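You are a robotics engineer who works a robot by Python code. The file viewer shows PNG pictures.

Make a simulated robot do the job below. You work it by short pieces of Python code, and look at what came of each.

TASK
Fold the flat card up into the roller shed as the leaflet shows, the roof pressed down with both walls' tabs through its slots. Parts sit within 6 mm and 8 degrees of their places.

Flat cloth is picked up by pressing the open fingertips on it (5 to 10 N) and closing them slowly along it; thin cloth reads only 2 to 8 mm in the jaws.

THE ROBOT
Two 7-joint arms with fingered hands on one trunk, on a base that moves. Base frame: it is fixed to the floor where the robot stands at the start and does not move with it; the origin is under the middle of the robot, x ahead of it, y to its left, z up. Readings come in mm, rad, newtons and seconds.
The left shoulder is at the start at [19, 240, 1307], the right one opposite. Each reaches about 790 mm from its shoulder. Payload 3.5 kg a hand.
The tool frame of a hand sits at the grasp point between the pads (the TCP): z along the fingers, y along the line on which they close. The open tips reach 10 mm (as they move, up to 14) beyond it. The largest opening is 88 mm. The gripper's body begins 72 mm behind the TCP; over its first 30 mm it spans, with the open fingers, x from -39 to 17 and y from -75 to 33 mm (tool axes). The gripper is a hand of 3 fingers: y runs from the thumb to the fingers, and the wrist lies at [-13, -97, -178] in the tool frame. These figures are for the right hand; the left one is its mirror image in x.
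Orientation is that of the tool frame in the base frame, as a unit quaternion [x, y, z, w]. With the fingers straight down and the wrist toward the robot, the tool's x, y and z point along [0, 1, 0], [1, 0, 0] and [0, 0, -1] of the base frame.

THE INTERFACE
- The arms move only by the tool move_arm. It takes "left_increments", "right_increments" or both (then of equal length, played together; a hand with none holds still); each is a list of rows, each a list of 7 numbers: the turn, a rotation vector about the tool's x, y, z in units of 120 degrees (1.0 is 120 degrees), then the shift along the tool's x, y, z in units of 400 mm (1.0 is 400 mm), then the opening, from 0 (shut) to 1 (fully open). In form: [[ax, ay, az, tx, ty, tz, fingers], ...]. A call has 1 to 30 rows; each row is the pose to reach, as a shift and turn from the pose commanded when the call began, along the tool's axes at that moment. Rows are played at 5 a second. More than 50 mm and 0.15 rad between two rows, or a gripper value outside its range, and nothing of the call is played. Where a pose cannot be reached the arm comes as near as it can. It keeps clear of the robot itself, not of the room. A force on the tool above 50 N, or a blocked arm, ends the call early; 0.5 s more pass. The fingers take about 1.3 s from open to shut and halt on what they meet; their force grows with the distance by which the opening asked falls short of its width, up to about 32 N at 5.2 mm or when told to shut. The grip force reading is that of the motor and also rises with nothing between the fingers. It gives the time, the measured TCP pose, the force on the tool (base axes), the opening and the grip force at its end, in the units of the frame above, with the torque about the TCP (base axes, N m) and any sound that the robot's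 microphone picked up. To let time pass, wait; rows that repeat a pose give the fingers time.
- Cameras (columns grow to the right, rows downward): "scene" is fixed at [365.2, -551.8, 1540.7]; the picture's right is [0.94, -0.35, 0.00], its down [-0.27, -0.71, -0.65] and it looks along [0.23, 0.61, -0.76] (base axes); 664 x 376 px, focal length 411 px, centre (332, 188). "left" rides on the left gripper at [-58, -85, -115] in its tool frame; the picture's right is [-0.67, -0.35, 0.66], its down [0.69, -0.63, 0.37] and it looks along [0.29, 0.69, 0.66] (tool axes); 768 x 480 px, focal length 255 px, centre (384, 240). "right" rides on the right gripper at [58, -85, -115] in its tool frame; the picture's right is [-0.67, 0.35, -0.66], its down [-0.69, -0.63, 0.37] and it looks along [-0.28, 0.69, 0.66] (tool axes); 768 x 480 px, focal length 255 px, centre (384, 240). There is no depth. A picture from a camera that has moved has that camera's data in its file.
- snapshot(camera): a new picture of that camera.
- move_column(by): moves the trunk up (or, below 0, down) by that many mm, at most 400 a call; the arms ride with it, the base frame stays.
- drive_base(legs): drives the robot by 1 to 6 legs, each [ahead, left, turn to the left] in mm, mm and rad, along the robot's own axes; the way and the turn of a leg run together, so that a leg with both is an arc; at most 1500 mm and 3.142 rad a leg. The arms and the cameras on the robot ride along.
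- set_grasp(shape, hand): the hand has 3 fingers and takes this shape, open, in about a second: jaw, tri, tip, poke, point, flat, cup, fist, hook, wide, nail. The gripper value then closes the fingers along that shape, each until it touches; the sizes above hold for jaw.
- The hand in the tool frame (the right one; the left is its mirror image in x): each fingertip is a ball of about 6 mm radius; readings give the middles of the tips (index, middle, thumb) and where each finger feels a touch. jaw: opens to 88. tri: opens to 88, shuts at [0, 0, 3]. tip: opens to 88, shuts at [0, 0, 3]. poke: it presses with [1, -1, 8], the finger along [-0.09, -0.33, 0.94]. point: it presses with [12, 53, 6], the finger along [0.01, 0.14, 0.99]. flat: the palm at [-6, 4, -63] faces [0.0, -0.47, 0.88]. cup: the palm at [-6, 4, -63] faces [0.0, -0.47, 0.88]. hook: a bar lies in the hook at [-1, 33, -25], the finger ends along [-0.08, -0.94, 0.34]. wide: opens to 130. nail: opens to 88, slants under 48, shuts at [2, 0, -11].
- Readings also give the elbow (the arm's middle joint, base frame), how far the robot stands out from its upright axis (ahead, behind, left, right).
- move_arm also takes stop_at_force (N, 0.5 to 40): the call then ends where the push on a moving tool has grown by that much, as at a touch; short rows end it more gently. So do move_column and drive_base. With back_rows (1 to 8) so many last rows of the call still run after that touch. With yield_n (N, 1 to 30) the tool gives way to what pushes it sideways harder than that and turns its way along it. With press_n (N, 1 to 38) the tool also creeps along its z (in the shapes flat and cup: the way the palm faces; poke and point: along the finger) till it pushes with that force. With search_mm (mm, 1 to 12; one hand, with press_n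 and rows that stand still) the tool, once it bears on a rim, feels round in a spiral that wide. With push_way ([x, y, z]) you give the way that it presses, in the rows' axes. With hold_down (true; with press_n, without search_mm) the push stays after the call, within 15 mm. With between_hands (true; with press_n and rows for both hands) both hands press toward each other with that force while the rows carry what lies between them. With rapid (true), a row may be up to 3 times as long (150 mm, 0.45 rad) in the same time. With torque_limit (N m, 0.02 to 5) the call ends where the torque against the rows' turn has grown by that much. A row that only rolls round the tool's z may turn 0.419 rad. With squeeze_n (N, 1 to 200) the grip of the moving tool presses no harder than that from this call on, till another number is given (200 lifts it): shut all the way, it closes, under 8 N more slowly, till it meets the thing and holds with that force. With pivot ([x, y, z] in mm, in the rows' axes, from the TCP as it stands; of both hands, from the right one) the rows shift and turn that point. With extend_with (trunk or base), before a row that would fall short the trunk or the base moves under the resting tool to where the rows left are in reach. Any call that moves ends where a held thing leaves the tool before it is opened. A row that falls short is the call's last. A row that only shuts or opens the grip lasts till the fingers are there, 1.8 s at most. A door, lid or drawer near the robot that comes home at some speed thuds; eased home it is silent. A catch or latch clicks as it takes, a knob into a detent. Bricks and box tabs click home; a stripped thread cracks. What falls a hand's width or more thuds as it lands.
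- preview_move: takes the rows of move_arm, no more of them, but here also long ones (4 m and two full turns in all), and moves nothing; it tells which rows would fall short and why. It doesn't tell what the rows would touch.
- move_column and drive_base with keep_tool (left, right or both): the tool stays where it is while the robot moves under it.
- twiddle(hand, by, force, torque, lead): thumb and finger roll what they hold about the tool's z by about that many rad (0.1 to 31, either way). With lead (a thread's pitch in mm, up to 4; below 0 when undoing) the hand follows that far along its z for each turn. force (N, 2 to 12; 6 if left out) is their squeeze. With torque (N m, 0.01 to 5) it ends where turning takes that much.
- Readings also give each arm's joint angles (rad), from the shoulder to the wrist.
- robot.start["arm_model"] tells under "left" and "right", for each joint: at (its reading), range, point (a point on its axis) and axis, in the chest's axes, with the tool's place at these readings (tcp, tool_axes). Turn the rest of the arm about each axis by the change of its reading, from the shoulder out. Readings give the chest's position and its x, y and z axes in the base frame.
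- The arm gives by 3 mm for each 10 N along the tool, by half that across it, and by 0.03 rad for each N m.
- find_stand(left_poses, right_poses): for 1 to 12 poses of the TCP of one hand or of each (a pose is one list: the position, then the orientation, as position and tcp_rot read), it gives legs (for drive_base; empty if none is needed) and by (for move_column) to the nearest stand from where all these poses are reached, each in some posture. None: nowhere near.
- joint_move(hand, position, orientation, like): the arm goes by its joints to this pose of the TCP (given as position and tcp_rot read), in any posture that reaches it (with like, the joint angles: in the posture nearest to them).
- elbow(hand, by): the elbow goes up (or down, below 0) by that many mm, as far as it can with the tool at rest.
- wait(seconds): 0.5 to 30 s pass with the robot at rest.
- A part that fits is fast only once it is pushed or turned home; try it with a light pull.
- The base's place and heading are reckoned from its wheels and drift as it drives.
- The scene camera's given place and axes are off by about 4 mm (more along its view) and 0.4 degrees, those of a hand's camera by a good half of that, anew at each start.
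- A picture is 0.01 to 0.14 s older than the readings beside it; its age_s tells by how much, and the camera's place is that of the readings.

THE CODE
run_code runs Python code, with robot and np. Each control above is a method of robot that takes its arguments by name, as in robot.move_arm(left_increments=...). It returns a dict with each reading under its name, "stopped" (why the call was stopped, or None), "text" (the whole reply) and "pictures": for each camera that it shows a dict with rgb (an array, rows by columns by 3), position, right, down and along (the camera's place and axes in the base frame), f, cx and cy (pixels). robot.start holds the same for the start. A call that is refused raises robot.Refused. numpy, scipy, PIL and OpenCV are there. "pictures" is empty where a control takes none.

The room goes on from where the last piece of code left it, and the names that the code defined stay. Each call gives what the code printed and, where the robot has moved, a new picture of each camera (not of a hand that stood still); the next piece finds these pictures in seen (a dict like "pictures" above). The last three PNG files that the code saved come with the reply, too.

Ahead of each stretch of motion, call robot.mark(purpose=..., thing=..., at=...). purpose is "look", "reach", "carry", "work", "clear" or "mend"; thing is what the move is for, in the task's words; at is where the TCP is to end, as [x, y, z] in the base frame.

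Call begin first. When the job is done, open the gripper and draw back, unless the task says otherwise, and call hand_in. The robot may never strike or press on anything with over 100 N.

Request:
begin()

```text
The code runs in /workdir/runs/start0.
t: 0.0
left_position: [377.5, 144.9, 1050.1]
left_tcp_rot: [0.707, 0.708, 0.0, 0.0]
left_wrist_force: [-0.5, 0.5, 0.2]
left_wrist_torque: [-0.01, -0.01, 0.02]
left_grip_width: 87.9
left_grip_force: 0.1
left_shape: jaw
left_fingertips: [[-4.3, 48.7, 2.4], [8.8, 49.9, 3.0], [0.0, -49.2, 0.7]]
left_joint angles: [0.19, -0.077, -0.23, 2.334, 0.695, -2.398, 1.063]
left_elbow: [91.1, 205.8, 1016.6]
right_position: [478.4, -216.6, 1036.1]
right_tcp_rot: [0.707, 0.707, 0.0, 0.0]
right_wrist_force: [-0.6, 0.2, -0.7]
right_wrist_torque: [0.02, 0.0, -0.03]
right_grip_width: 87.7
right_grip_force: 0.1
right_shape: jaw
right_fingertips: [[4.6, 49.0, 1.9], [-9.1, 50.1, 3.2], [0.2, -50.6, 0.9]]
right_joint angles: [0.389, 0.113, 0.012, 1.981, 0.773, -2.091, 0.841]
right_elbow: [156.2, -264.6, 1039.6]
trunk travel left (down, up): [-381.0, 74.0]
robot x, y, heading: [-1.6, -1.0, -0.003]
stands out: [543.0, 230.0, 300.0, 316.0]
chest position: [-23.1, -0.3, 1306.8]
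chest axes: [[0.9999, 0.0, -0.0173], [0.0, 1.0, 0.0003], [0.0173, -0.0003, 0.9999]]
at 0 s; pictures: scene, right, left
```

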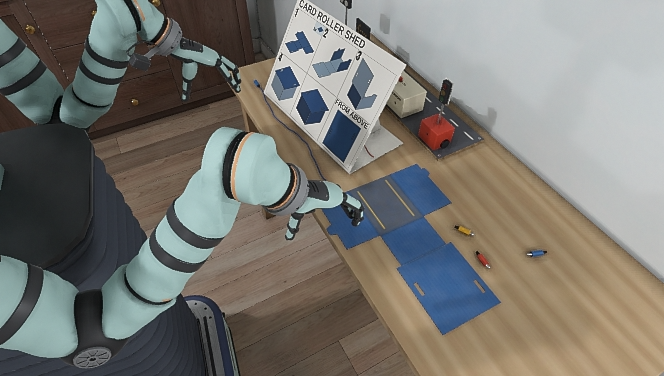

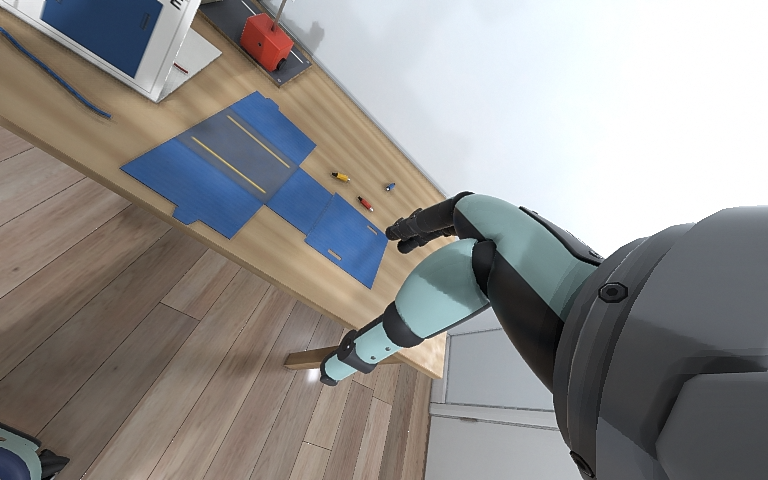

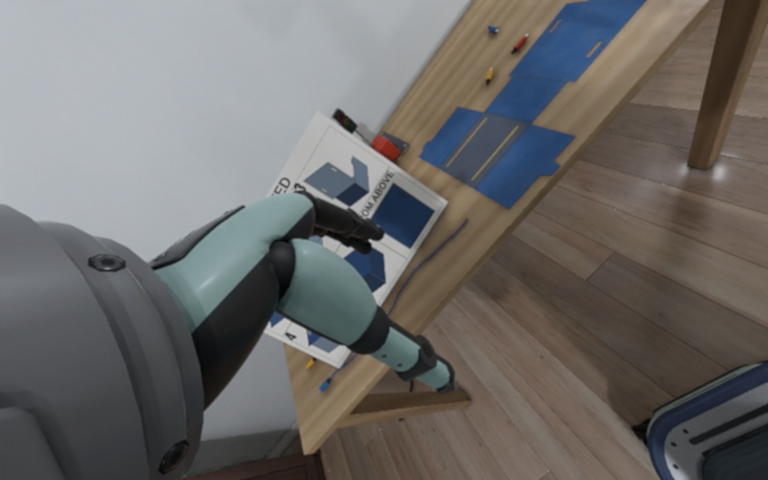

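```python
from PIL import Image
import cv2, os
S = robot.start
print(S.keys())
for k,v in S['pictures'].items():
    print(k, {a:(b if a!='rgb' else b.shape) for a,b in v.items()})
print(S['arm_model'])
def crop(pic, x0,y0,x1,y1, s, name):
    im = Image.fromarray(pic['rgb']).crop((x0,y0,x1,y1)).resize((int((x1-x0)*s),int((y1-y0)*s)), Image.LANCZOS)
    im.save(name)
crop(S['pictures']['scene'],250,0,420,185,6,'a.png')
crop(S['pictures']['scene'],310,150,560,345,5,'b.png')
crop(S['pictures']['left'],250,100,460,380,4,'c.png')
```

```text
dict_keys(['stopped', 'text', 't', 'left_position', 'left_tcp_rot', 'left_wrist_force', 'left_wrist_torque', 'left_grip_width', 'left_grip_force', 'left_shape', 'left_fingertips', 'left_joint angles', 'left_elbow', 'right_position', 'right_tcp_rot', 'right_wrist_force', 'right_wrist_torque', 'right_grip_width', 'right_grip_force', 'right_shape', 'right_fingertips', 'right_joint angles', 'right_elbow', 'trunk travel left (down, up)', 'robot x, y, heading', 'stands out', 'chest position', 'chest axes', 'pictures', 'arm_model'])
scene {'position': array([ 365.2, -551.8, 1540.7]), 'right': array([ 0.9367, -0.3501,  0.    ]), 'down': array([-0.266 , -0.7115, -0.6504]), 'along': array([ 0.2277,  0.6093, -0.7596]), 'f': 411.2, 'cx': 332.0, 'cy': 188.0, 'age_s': 0.038, 'rgb': (376, 664, 3)}
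right {'position': array([ 394. , -157.6, 1152. ]), 'right': array([ 0.3487, -0.671 ,  0.6543]), 'down': array([-0.63  , -0.6847, -0.3664]), 'along': array([ 0.6939, -0.2844, -0.6615]), 'f': 255.3, 'cx': 384.0, 'cy': 240.0, 'age_s': 0.036, 'rgb': (480, 768, 3)}
left {'position': array([ 292.5,   88.5, 1165.2]), 'right': array([-0.3482, -0.67  , -0.6556]), 'down': array([-0.6309,  0.6848, -0.3647]), 'along': array([ 0.6934,  0.2866, -0.6611]), 'f': 255.3, 'cx': 384.0, 'cy': 240.0, 'age_s': 0.045, 'rgb': (480, 768, 3)}
{'left': {'at': [0.19042, -0.07714, -0.22969, 2.33368, 0.69534, -2.39756, 1.06238], 'range': [[-1.15192, 2.96706], [-0.40143, 2.56563], [-2.56563, 2.56563], [0.03491, 2.51327], [-2.86234, 2.86234], [-2.86234, 2.86234], [-3.00197, 3.00197]], 'point': [[38.1, 173.4, 1.1], [41.8, 240.7, 1.4], [57.9, 233.2, -87.1], [122.4, 207.8, -288.3], [195.8, 187.1, -230.1], [304.1, 158.7, -71.1], [337.9, 158.7, -114.5]], 'axis': [[0.0004, -0.9554, -0.2952], [0.9816, -0.0559, 0.1823], [-0.1775, 0.0823, 0.9807], [-0.2914, -0.9562, 0.0275], [-0.5568, 0.1461, -0.8177], [-0.9038, -0.422, -0.0717], [-0.6157, -0.0004, 0.788]], 'slides': [False, False, False, False, False, False, False], 'tcp': [404.1, 146.0, -247.2], 'tool_axes': [[-0.0005, 1.0, 0.0001], [0.9999, 0.0005, 0.0175], [0.0175, 0.0001, -0.9998]]}, 'right': {'at': [0.38886, 0.11327, 0.01187, 1.98112, 0.77248, -2.09143, 0.84212], 'range': [[-1.15192, 2.96706], [-0.40143, 2.56563], [-2.56563, 2.56563], [0.03491, 2.51327], [-2.86234, 2.86234], [-2.86234, 2.86234], [-3.00197, 3.00197]], 'point': [[38.1, -172.6, 1.2], [45.6, -239.6, 2.7], [79.4, -247.9, -80.7], [185.0, -264.3, -264.7], [269.5, -253.8, -220.6], [405.5, -228.8, -84.0], [439.4, -228.8, -127.3]], 'axis': [[-0.0004, -0.9553, 0.2958], [-0.9248, -0.1122, -0.3635], [0.3739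, -0.0916, -0.9229], [0.0592, -0.9907, 0.1223], [0.6995, 0.1286, 0.7029], [0.817, -0.5767, 0.0041], [0.616, -0.0002, -0.7877]], 'slides': [False, False, False, False, False, False, False], 'tcp': [505.5, -216.1, -260.1], 'tool_axes': [[0.0, 1.0, -0.0002], [0.9998, 0.0, 0.0179], [0.0179, -0.0002, -0.9998]]}}
at 0 s; pictures: a.png, b.png, c.png
```

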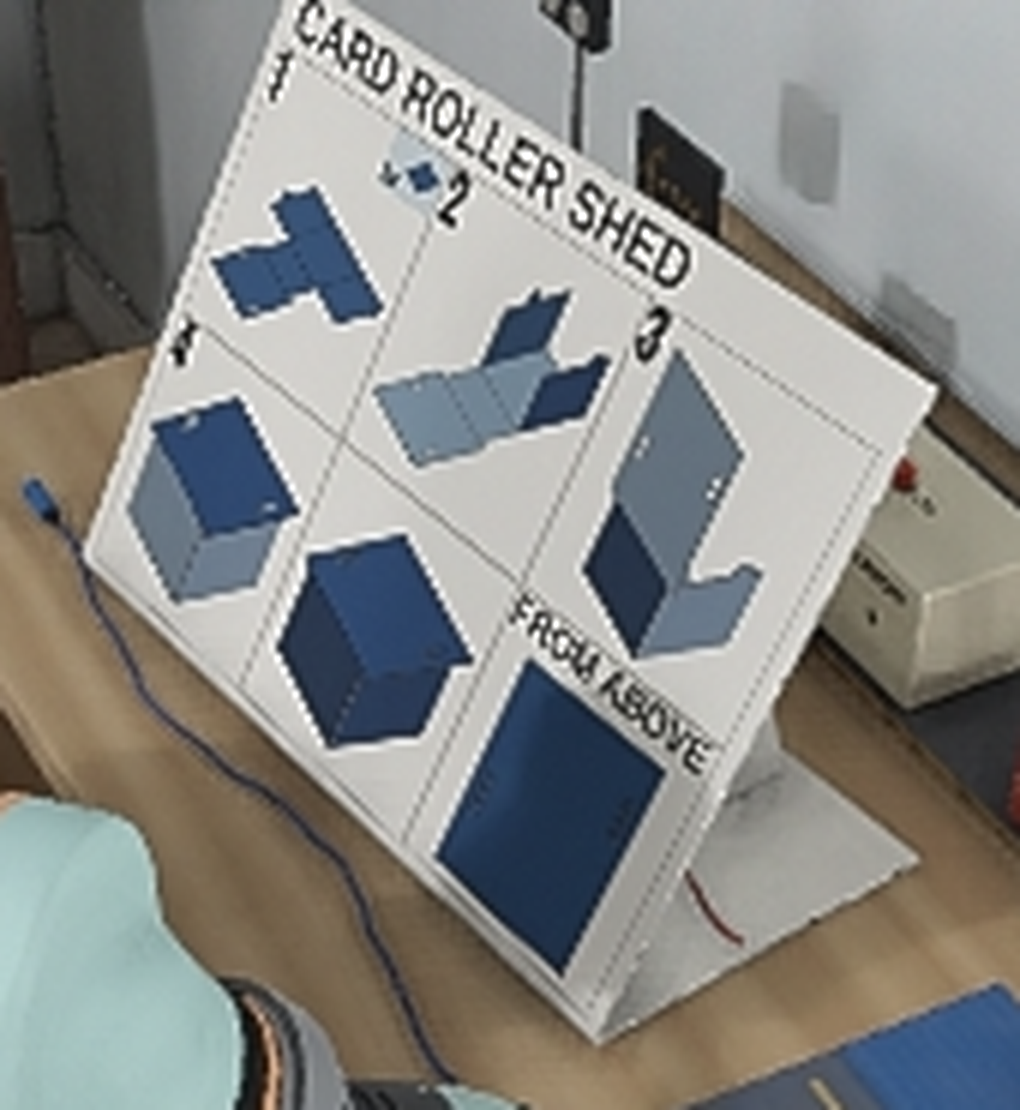

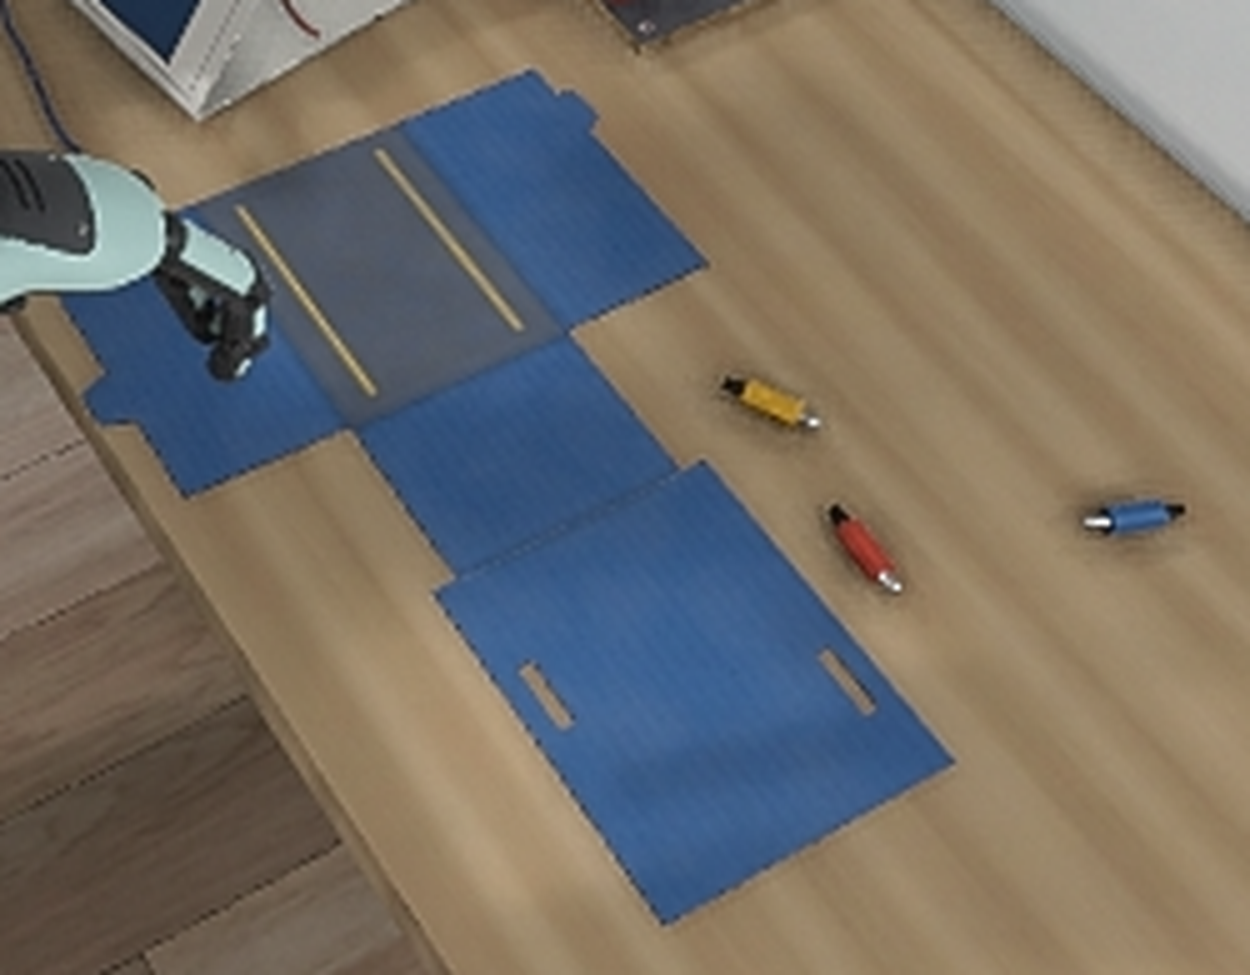

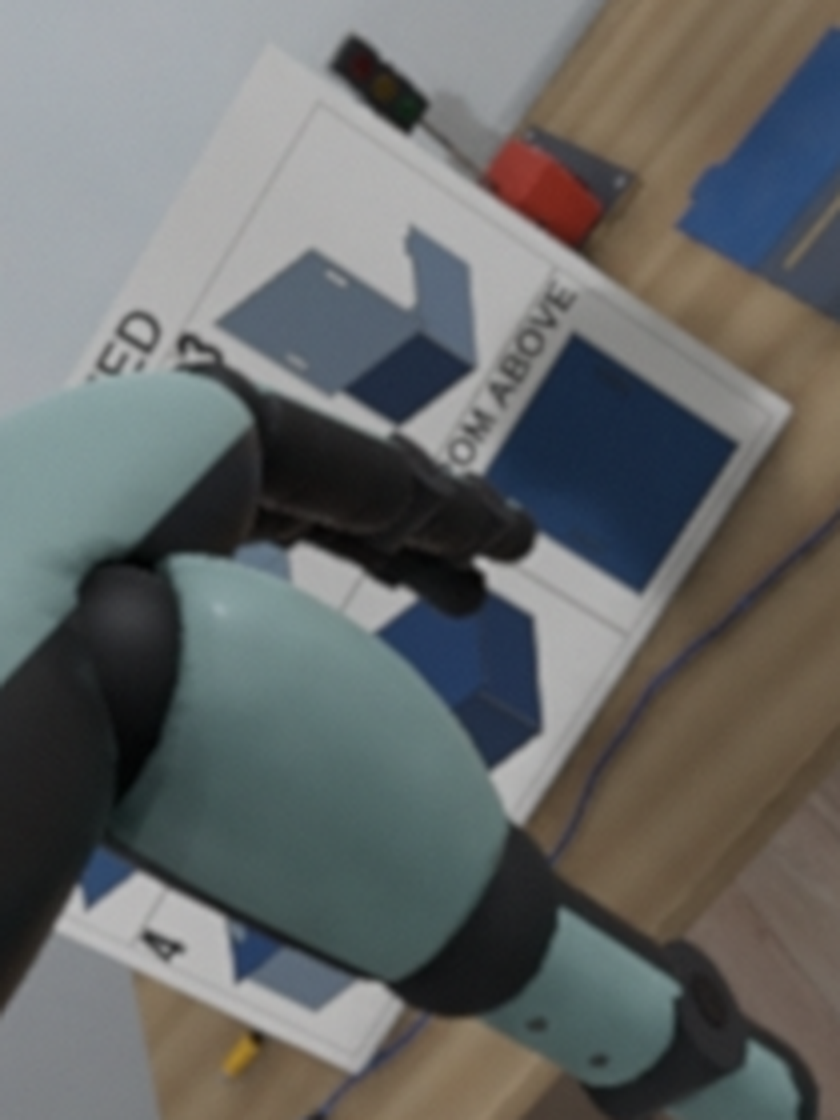

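```python
crop(S['pictures']['right'],100,70,410,300,4.5,'a.png')
crop(S['pictures']['left'],400,0,660,220,5,'b.png')
crop(S['pictures']['scene'],310,150,520,345,6,'c.png')
```

```text
at 0 s; pictures: a.png, b.png, c.png
```

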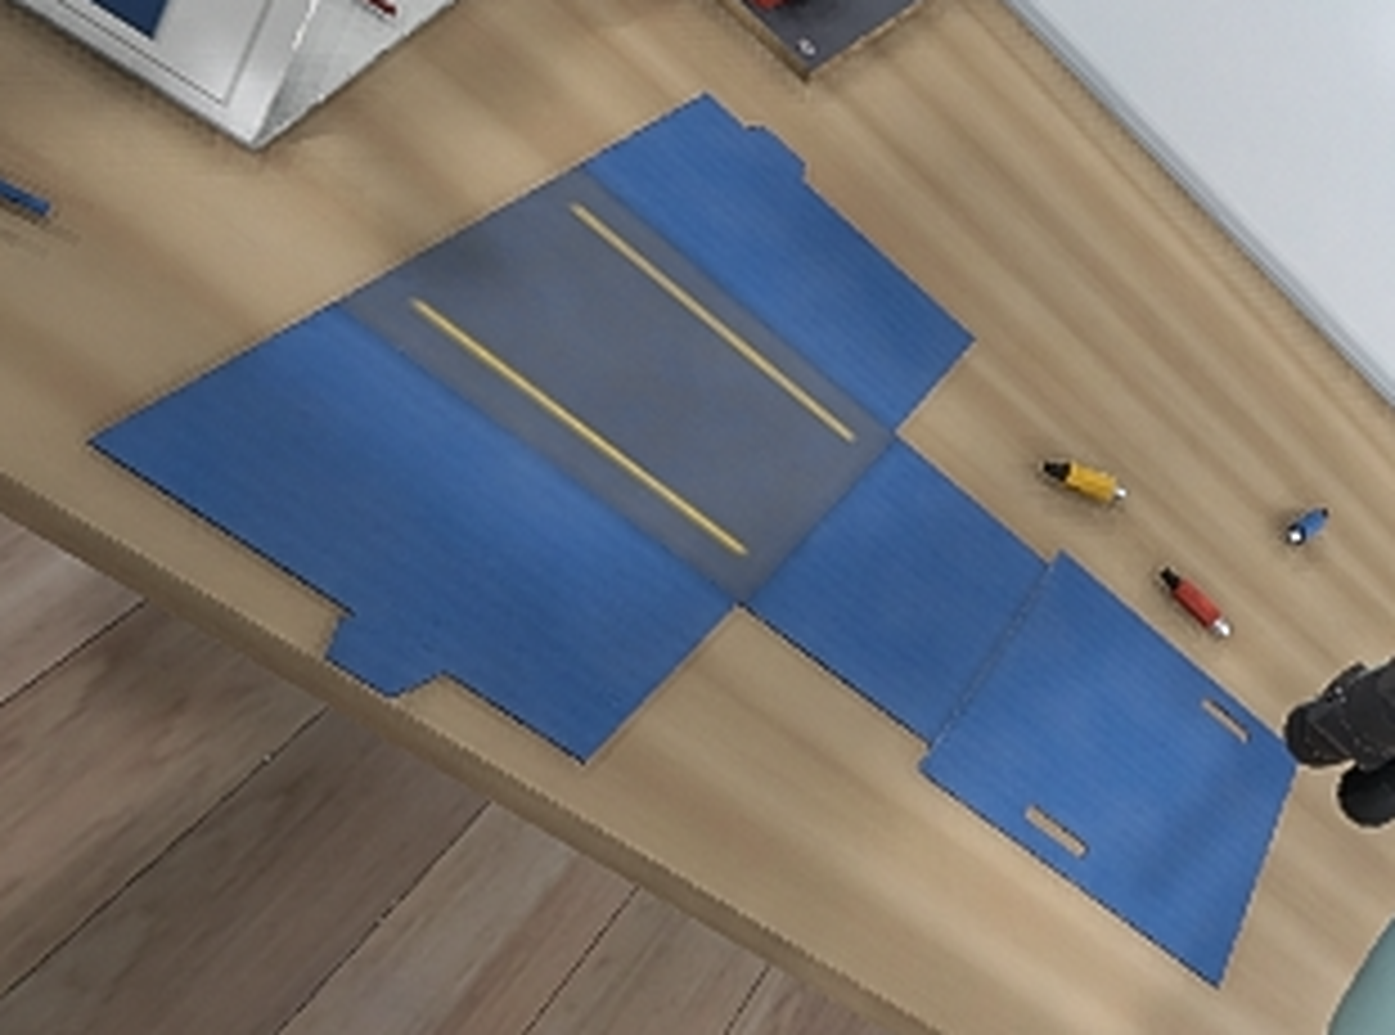

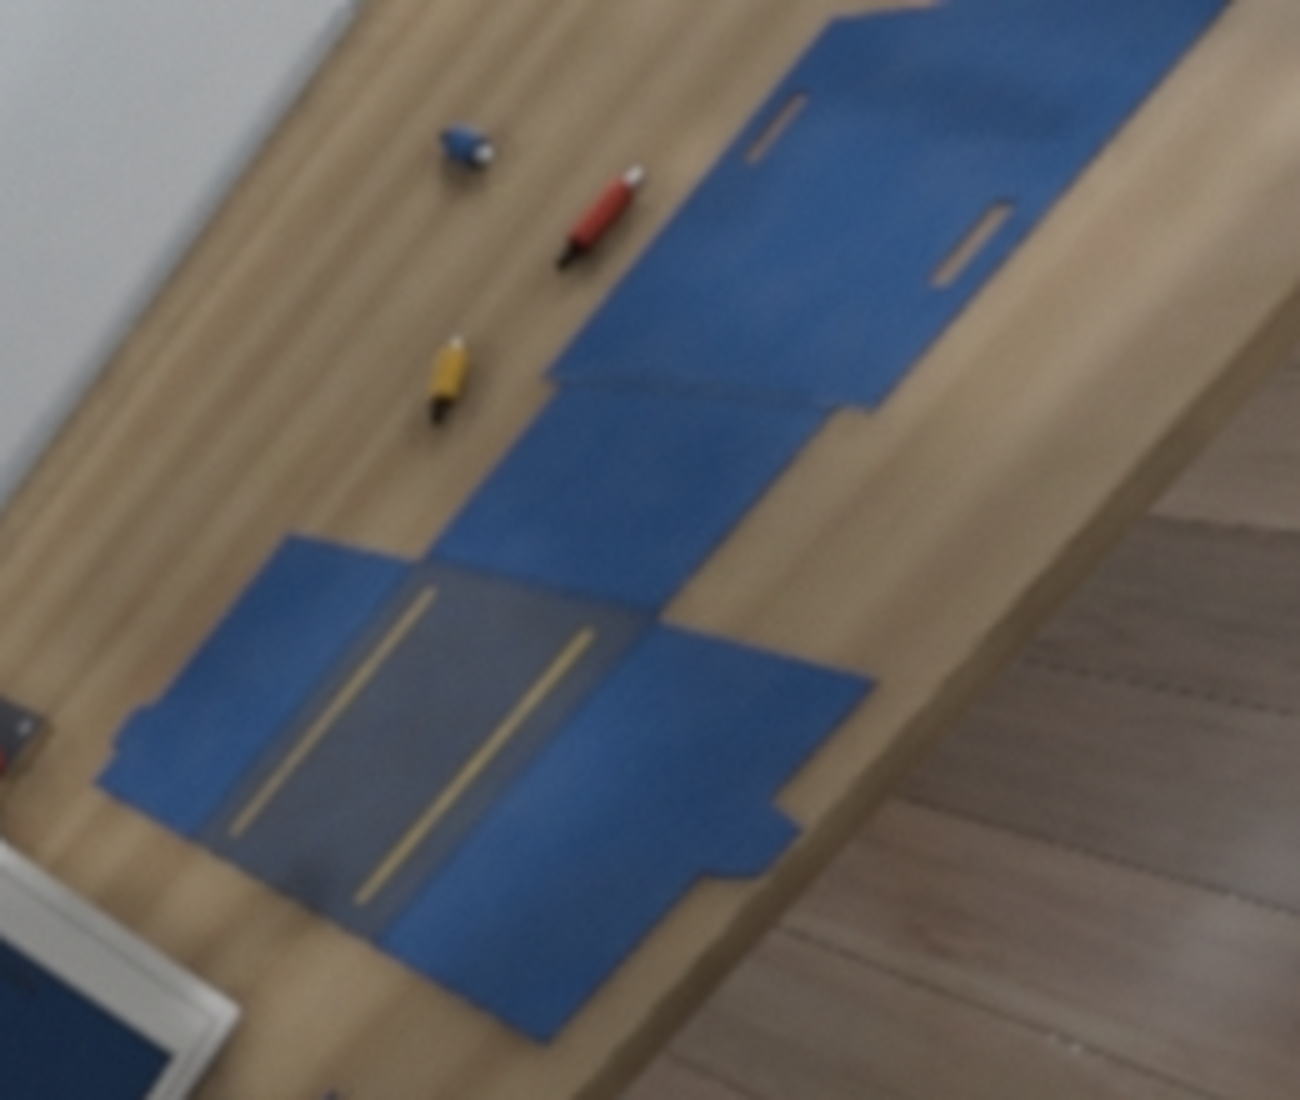

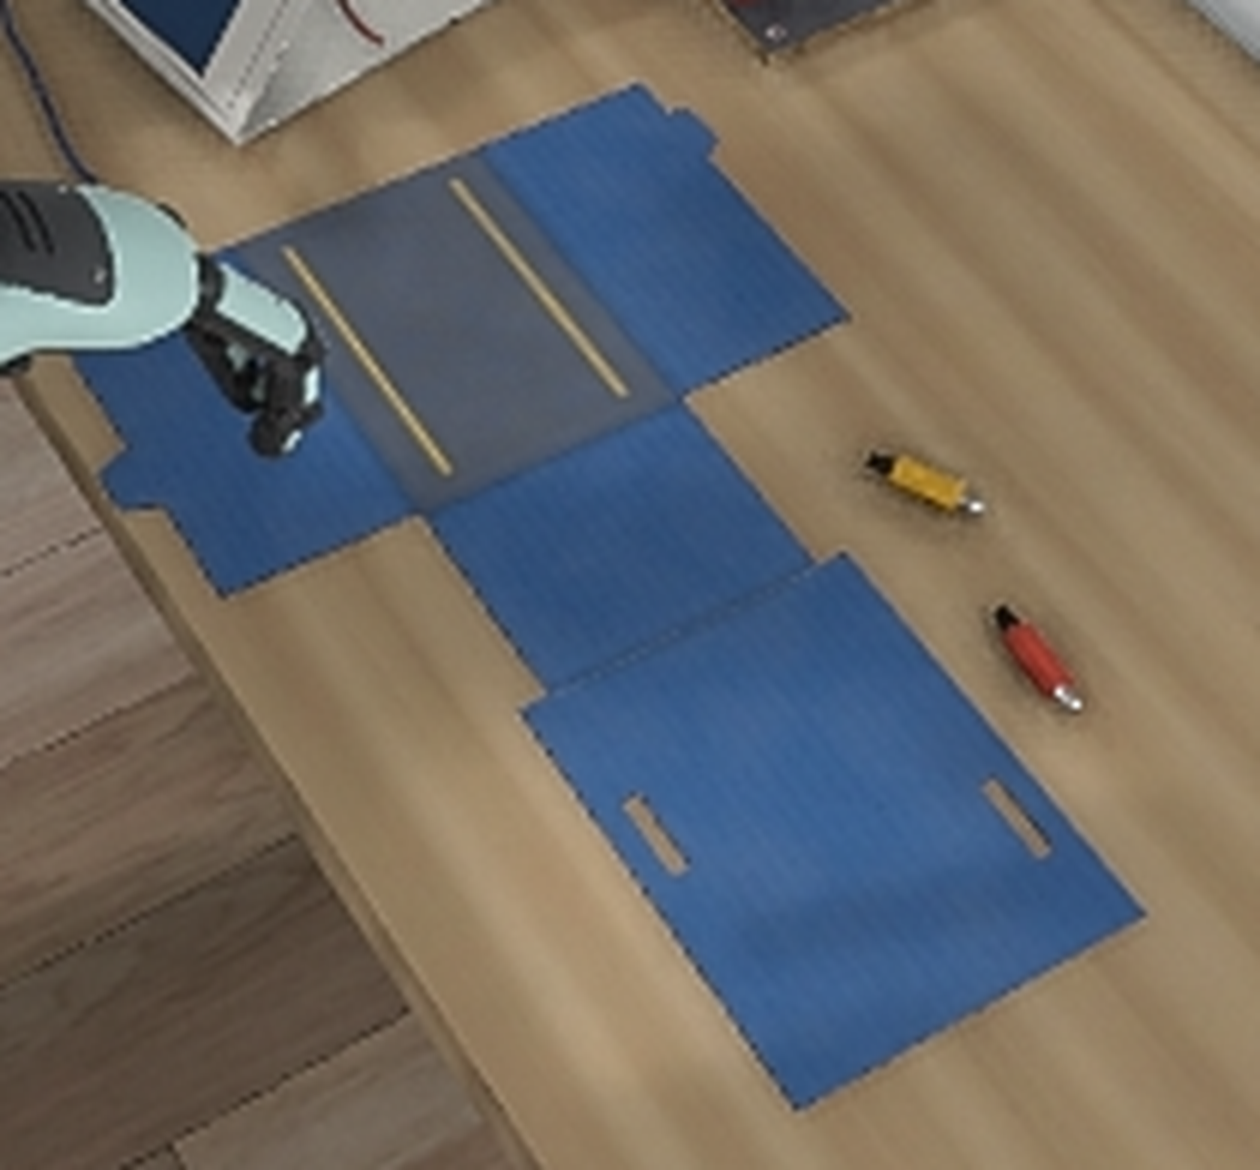

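```python
np.set_printoptions(precision=1, suppress=True, linewidth=160)
P0 = S['pictures']
def ray(pic,u,v):
    d = pic['along'] + pic['right']*(u-pic['cx'])/pic['f'] + pic['down']*(v-pic['cy'])/pic['f']
    return np.array(pic['position'],float), d/np.linalg.norm(d)
def tri(obs):
    A=np.zeros((3,3)); b=np.zeros(3); rs=[]
    for pic,u,v in obs:
        o,d=ray(pic,u,v); M=np.eye(3)-np.outer(d,d); A+=M; b+=M@o; rs.append((o,d))
    p=np.linalg.solve(A,b)
    return p,[round(float(np.linalg.norm(np.cross(p-o,d))),1) for o,d in rs]
def onz(pic,u,v,z):
    o,d=ray(pic,u,v); return o+d*(z-o[2])/d[2]
def proj(pic,p):
    q=np.array(p,float)-pic['position']; z=q@pic['along']
    return np.array([pic['cx']+pic['f']*(q@pic['right'])/z, pic['cy']+pic['f']*(q@pic['down'])/z])
R_=lambda x,y:(P0['right'],100+x/4.5,70+y/4.5)
L_=lambda x,y:(P0['left'],400+x/5,y/5)
C_=lambda x,y:(P0['scene'],310+x/6,150+y/6)
pts={
'farwall_front':[R_(706,93),L_(96,782),C_(638,84)],
'farwall_back':[R_(975,340),L_(289,535),C_(851,318)],
'floor_far_back':[R_(896,435),L_(422,560),C_(681,400)],
'floor_near_back':[R_(738,603),L_(658,620),C_(422,514)],
'nearwall_back':[R_(585,765),L_(877,681),C_(224,598)],
'nearwall_front':[R_(88,441),L_(546,1046)],
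'floor_near_front':[R_(338,305),L_(380,945)],
'floor_far_front':[R_(585,165),L_(195,838),C_(480,152)],
'roof_far_hinge':[R_(1061,550),L_(547,376),C_(846,551)],
'roof_near_hinge':[R_(920,768),L_(873,412),C_(521,711)],
'roof_near_end':[R_(1218,988),C_(798,1111)],
'roof_far_end':[R_(1298,768),L_(833,18),C_(1146,913)],
'neartab_b1':[R_(351,613),L_(703,877),C_(124,447)],
'neartab_t1':[R_(326,657),L_(757,877),C_(99,477)],
'neartab_t2':[R_(391,698),L_(801,829),C_(121,507)],
'neartab_b2':[R_(443,674),L_(773,802),C_(164,509)],
'fartab_b1':[R_(745,127),C_(668,113)],
'fartab_t1':[R_(766,126),C_(691,108)],
'fartab_t2':[R_(804,163),C_(719,139)],
'fartab_b2':[R_(805,180),C_(711,158)],
'slotnear1':[R_(1032,811),L_(940,284),C_(633,799)],
'slotnear2':[R_(1082,852),L_(1007,205),C_(682,872)],
'slotfar1':[R_(1206,702),L_(752,162),C_(989,783)],
'slotfar2':[R_(1246,739),L_(801,95),C_(1046,854)],
'y1':[R_(414,301),L_(360,902),C_(287,248)],
'y2':[R_(745,553),L_(591,631),C_(449,473)],
'y3':[R_(573,205),L_(235,835),C_(454,180)],
'y4':[R_(853,438),L_(432,589),C_(626,396)],
'leaflet_corner':[R_(255,150),L_(240,1015),C_(238,146)],
}
for k,o in pts.items():
    p,e=tri(o); print(k,p,e)
```

```text
farwall_front [833.5  68.4 766.3] [3.5, 2.2, 1.6]
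farwall_back [854.6 -74.3 763.4] [3.6, 2.2, 1.9]
floor_far_back [769.6 -87.9 764.8] [3.8, 2.2, 1.9]
floor_near_back [ 651.6 -101.8  764.9] [3.6, 2.3, 1.7]
nearwall_back [ 568.5 -110.5  764.9] [4.0, 2.0, 2.4]
nearwall_front [555.5  34.7 756.3] [1.9, 1.9]
floor_near_front [639.6  43.6 756.8] [2.7, 2.7]
floor_far_front [752.9  57.5 764.8] [4.2, 2.6, 2.0]
roof_far_hinge [ 791.5 -172.   766.4] [3.1, 2.2, 1.1]
roof_near_hinge [ 650.4 -189.5  765. ] [4.3, 2.4, 2.4]
roof_near_end [ 667.  -348.5  769.8] [2.5, 2.5]
roof_far_end [ 810.5 -331.6  764.8] [3.4, 2.9, 1.0]
neartab_b1 [557.9 -36.  765.8] [5.5, 2.6, 3.5]
neartab_t1 [544.5 -43.7 764.7] [4.1, 1.7, 2.8]
neartab_t2 [546.4 -61.8 766.4] [4.7, 2.3, 3.0]
neartab_b2 [562.2 -65.4 764. ] [3.9, 2.0, 2.3]
fartab_b1 [832.1  44.5 773.4] [0.3, 0.3]
fartab_t1 [841.1  41.5 775.3] [0.3, 0.3]
fartab_t2 [844.   22.2 774.2] [0.4, 0.4]
fartab_b2 [836.5  15.2 773.5] [0.4, 0.4]
slotnear1 [ 670.4 -234.4  766.1] [4.2, 2.6, 2.0]
slotnear2 [ 673.8 -263.2  765.3] [3.0, 1.5, 2.1]
slotfar1 [ 789.4 -271.3  765.5] [3.7, 2.3, 1.9]
slotfar2 [ 794.1 -299.9  764.4] [2.7, 2.1, 2.7]
y1 [654.5  35.5 765.4] [3.8, 2.2, 2.2]
y2 [669.2 -89.2 766.2] [4.0, 2.2, 2.2]
y3 [734.8  46.  764.9] [3.7, 2.5, 2.0]
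y4 [750.3 -78.9 765.5] [3.5, 2.0, 2.0]
leaflet_corner [658.7  97.7 762.2] [4.1, 2.0, 2.6]
at 0 s; pictures: none, as the robot has not moved
```

```python
from scipy.optimize import least_squares
from scipy.spatial.transform import Rotation as Rot
from scipy.ndimage import map_coordinates
def corr(pic,d):
    Rm=Rot.from_rotvec(d[3:6]).as_matrix()
    q=dict(pic); q['position']=pic['position']+d[:3]
    for k in ('right','down','along'): q[k]=Rm@pic[k]
    return q
def projn(pic,P):
    q=np.atleast_2d(P)-pic['position']; z=q@pic['along']
    return np.stack([pic['cx']+pic['f']*(q@pic['right'])/z, pic['cy']+pic['f']*(q@pic['down'])/z],1)
def edgepts(pic,a,b,n=14,w=3.0,chan=None):
    im=pic['rgb'].astype(float)
    ch=(im[...,2]-im[...,0]) if chan is None else chan
    a=np.array(a);b=np.array(b);t=(b-a)/np.linalg.norm(b-a);nr=np.array([-t[1],t[0]])
    out=[]
    s=np.linspace(-w,w,49)
    for f in np.linspace(.12,.88,n):
        c=a+(b-a)*f
        if not(4<c[0]<im.shape[1]-4 and 4<c[1]<im.shape[0]-4): continue
        pr=np.mean([map_coordinates(ch,[c[1]+s*nr[1]+k*t[1]-.5,c[0]+s*nr[0]+k*t[0]-.5],order=1) for k in (-1,0,1)],0)
        lo,hi=pr[:5].mean(),pr[-5:].mean()
        if abs(hi-lo)<45: continue
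        m=(lo+hi)/2; i=np.where((pr[:-1]-m)*(pr[1:]-m)<=0)[0]
        if len(i)!=1: continue
        i=i[0]; ss=s[i]+(m-pr[i])/(pr[i+1]-pr[i])*(s[1]-s[0])
        out.append(c+nr*ss)
    return np.array(out)
# card frame: u along +x (across the floor), v along +y (from back crease to the open front), origin: middle of the back crease
names=['ox','oy','oz','yaw','W','L','H','an','af','ab','ar','Wb','Hb','Wr','Lr','v0']
x0=np.array([710,-95,765,0.12,118,146,84,0,0,0,0,116,86,142,160,0.])
def model(x):
    p=dict(zip(names,x)); c,s=np.cos(p['yaw']),np.sin(p['yaw'])
    T=lambda u,v,w:np.array([p['ox']+c*u-s*v,p['oy']+s*u+c*v,p['oz']+w])
    W,L,H=p['W']/2,p['L'],p['H']
    m={}
    m['floor_far_back']=T(W,p['v0'],0);m['floor_near_back']=T(-W,p['v0'],0);m['floor_far_front']=T(W,L,0);m['floor_near_front']=T(-W,L,0)
    for nm,sg,a in(('near',-1,p['an']),('far',1,p['af'])):
        m[nm+'wall_back']=T(sg*(W+H*np.cos(a)),p['v0'],H*np.sin(a));m[nm+'wall_front']=T(sg*(W+H*np.cos(a)),L,H*np.sin(a))
        m['back_'+nm+'0']=T(sg*p['Wb']/2,0,0)
        vb,wb=-p['Hb']*np.cos(p['ab']),p['Hb']*np.sin(p['ab'])
        m['back_'+nm+'1']=T(sg*p['Wb']/2,vb,wb)
        m['roof_'+nm+'_hinge']=T(sg*p['Wr']/2,vb,wb)
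        m['roof_'+nm+'_end']=T(sg*p['Wr']/2,vb-p['Lr']*np.cos(p['ab']+p['ar']),wb+p['Lr']*np.sin(p['ab']+p['ar']))
    return m
edges=[('floor_near_front','nearwall_front'),('nearwall_front','nearwall_back'),('nearwall_back','floor_near_back'),
('floor_far_front','farwall_front'),('farwall_front','farwall_back'),('farwall_back','floor_far_back'),('floor_near_front','floor_far_front'),
('back_near0','back_near1'),('back_far0','back_far1'),('roof_near_hinge','roof_near_end'),('roof_far_hinge','roof_far_end'),('roof_near_end','roof_far_end')]
cams=['right','left','scene']
def unpack(X): return X[:16],{c:corr(P0[c],X[16+6*i:22+6*i]) for i,c in enumerate(cams)}
def priors(X):
    r=[]
    for i,c in enumerate(cams):
        sg=(4,0.007) if c=='scene' else (2.4,0.004)
        r+=list(X[16+6*i:19+6*i]/sg[0])+list(X[19+6*i:22+6*i]/sg[1])
    return r
def camname(pic): return [c for c in cams if P0[c] is pic][0]
def res_pts(X):
    x,cs=unpack(X);m=model(x);r=[]
    for k,o in pts.items():
        if k in m:
            for pic,u,v in o: r+=list((projn(cs[camname(pic)],m[k])[0]-[u,v])/0.5)
    return r
X=least_squares(lambda X:np.array(res_pts(X)+priors(X)+[(X[11]-116)/2,X[15]/1]),np.r_[x0,np.zeros(18)]).x
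x,cs=unpack(X);m=model(x)
E=[]
for c in cams:
    for a,b in edges:
        e=edgepts(P0[c],projn(cs[c],m[a])[0],projn(cs[c],m[b])[0],n=20)
        if len(e)>3:E.append((c,a,b,e))
def res_e(X):
    x,cs=unpack(X);m=model(x);r=[]
    for c,a,b,e in E:
        A,B=projn(cs[c],[m[a],m[b]]);t=(B-A)/np.linalg.norm(B-A)
        r+=list(((e-A)@[-t[1],t[0]])/0.4)
    return r
sol=least_squares(lambda X:np.array(res_e(X)+res_pts(X)+priors(X)),X,loss='soft_l1');X=sol.x
sd=np.sqrt(np.diag(np.linalg.inv(sol.jac.T@sol.jac)))
for n,v,s_ in zip(names,X,sd):print(n,round(v,4),round(s_,4))
print(np.round(X[16:].reshape(3,6)*[1,1,1,1e3,1e3,1e3],1)); print(np.std(res_e(X))*.4,np.std(res_pts(X))*.5)
x,cs=unpack(X)
def tocard(p,x=x):
    c,s=np.cos(x[3]),np.sin(x[3]);d=np.array(p)-x[:3];return np.array([c*d[0]+s*d[1],-s*d[0]+c*d[1],d[2]])
for k,o in pts.items():
    p,e=tri([(cs[camname(pic)],u,v) for pic,u,v in o]);print(k,p,tocard(p),e)
```

```text
ox 714.9078 20.992
oy -91.0054 165.547
oz 760.2862 3.5603
yaw 0.1245 0.0027
W 121.0225 1.5621
L 143.3788 166.9521
H 84.7219 0.9086
an -0.0038 0.0063
af 0.0027 0.0069
ab 0.0029 0.0049
ar 0.0017 0.0063
Wb 119.7522 0.8885
Hb 92.9227 167.0131
Wr 145.9251 1.0827
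Lr 161.9041 1.2205
v0 -4.1131 167.0203
[[-1.6  1.7 -0.1 -4.7  1.7 -0.1]
 [ 1.2 -1.  -0.2 -0.3 -0.9 -1.1]
 [ 0.7 -1.5  1.  -7.6 -7.6  5.1]]
0.2161470507933912 0.5753246593156414
farwall_front [838.   67.9 762.1] [141.9 142.4   1.8] [0.4, 0.3, 0.2]
farwall_back [860.2 -75.7 759. ] [146.1  -2.9  -1.3] [0.3, 0.4, 0.2]
floor_far_back [774.8 -89.5 760.1] [59.6 -5.9 -0.2] [0.3, 0.2, 0.1]
floor_near_back [ 655.9 -103.8  759.6] [-60.1  -5.3  -0.6] [0.5, 0.7, 0.6]
nearwall_back [ 572.  -112.7  759.3] [-144.5   -3.8   -1. ] [0.7, 0.3, 0.4]
nearwall_front [553.1  33.3 759.4] [-145.1  143.4   -0.8] [0.2, 0.2]
floor_near_front [636.5  42.2 759.9] [-61.3 141.9  -0.4] [1.0, 1.0]
floor_far_front [757.   56.9 760.2] [ 60.2 141.5  -0.1] [1.1, 0.5, 0.6]
roof_far_hinge [ 797.2 -174.4  761.8] [ 71.3 -92.9   1.5] [0.6, 1.3, 1.0]
roof_near_hinge [ 655.1 -192.4  759.6] [-71.9 -93.1  -0.7] [0.7, 0.4, 0.3]
roof_near_end [ 674.2 -352.8  760.9] [ -72.9 -254.7    0.6] [0.0, 0.0]
roof_far_end [ 816.9 -335.6  760.6] [  70.8 -255.4    0.3] [4.3, 1.8, 2.5]
neartab_b1 [561.  -37.6 760.2] [-146.    72.2   -0. ] [1.2, 0.5, 0.8]
neartab_t1 [547.5 -45.4 759.1] [-160.5   66.1   -1.2] [0.3, 0.4, 0.5]
neartab_t2 [549.5 -63.6 760.9] [-160.7   47.7    0.6] [0.9, 0.3, 0.8]
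neartab_b2 [565.5 -67.2 758.5] [-145.3   42.2   -1.8] [0.7, 0.4, 0.4]
fartab_b1 [844.8  51.2 758.5] [146.5 124.9  -1.7] [0.5, 0.5]
fartab_t1 [853.8  47.9 760.8] [155.1 120.6   0.6] [0.2, 0.2]
fartab_t2 [856.7  28.  760. ] [155.4 100.5  -0.3] [0.4, 0.4]
fartab_b2 [849.1  20.9 759.2] [147.1  94.3  -1.1] [0.3, 0.3]
slotnear1 [ 675.4 -237.8  760.9] [ -57.5 -140.7    0.6] [0.7, 1.1, 0.6]
slotnear2 [ 678.8 -266.9  760.2] [ -57.6 -170.    -0.1] [0.6, 0.5, 0.3]
slotfar1 [ 795.5 -274.7  761. ] [  57.2 -192.3    0.7] [0.6, 1.0, 0.5]
slotfar2 [ 800.3 -303.7  759.9] [  58.3 -221.6   -0.3] [0.6, 0.8, 0.2]
y1 [658.1  34.6 760.4] [-40.8 131.7   0.1] [0.4, 0.3, 0.3]
y2 [673.6 -90.9 761. ] [-41.    5.2   0.7] [0.2, 0.1, 0.1]
y3 [738.9  45.2 760.2] [ 40.7 132.2  -0. ] [0.4, 0.6, 0.5]
y4 [755.3 -80.4 760.7] [41.4  5.5  0.4] [0.2, 0.5, 0.5]
leaflet_corner [662.   97.1 757.3] [-29.2 193.2  -3. ] [0.0, 0.4, 0.4]
at 0 s; pictures: none, as the robot has not moved
```

```python
def ortho(pic,z,x0=500,x1=1000,y0=-450,y1=250,s=2.0):
    xs=np.arange(x1,x0,-1/s); ys=np.arange(y1,y0,-1/s)
    Y,Xx=np.meshgrid(ys,xs); P=np.stack([Xx.ravel(),Y.ravel(),np.full(Xx.size,z)],1)
    uv=projn(pic,P).reshape(Xx.shape+(2,)).astype(np.float32)
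    return cv2.remap(pic['rgb'],uv[...,0]-.5,uv[...,1]-.5,cv2.INTER_CUBIC)
for c,n in zip(cams,'abc'): Image.fromarray(ortho(cs[c],760)).save(n+'.png')
for nm,o in {'yellow':[R_(1088,482),L_(449,378),C_(928,484)],'red':[R_(1196,603),L_(603,217),C_(1037,660)],'blue':[R_(1307,526),L_(466,146)],'road':[R_(806,75),L_(45,722),C_(768,55)]}.items():
    print(nm,tri([(cs[camname(pic)],u,v) for pic,u,v in o]))
```

```text
yellow (array([ 840.9, -160.4,  765.9]), [0.3, 0.2, 0.3])
red (array([ 836.3, -240.1,  766.4]), [0.4, 0.4, 0.3])
blue (array([ 956.1, -265.1,  767. ]), [0.4, 0.4])
road (array([899.1,  62.1, 764.9]), [2.2, 2.5, 0.2])
at 0 s; pictures: a.png, b.png, c.png
```

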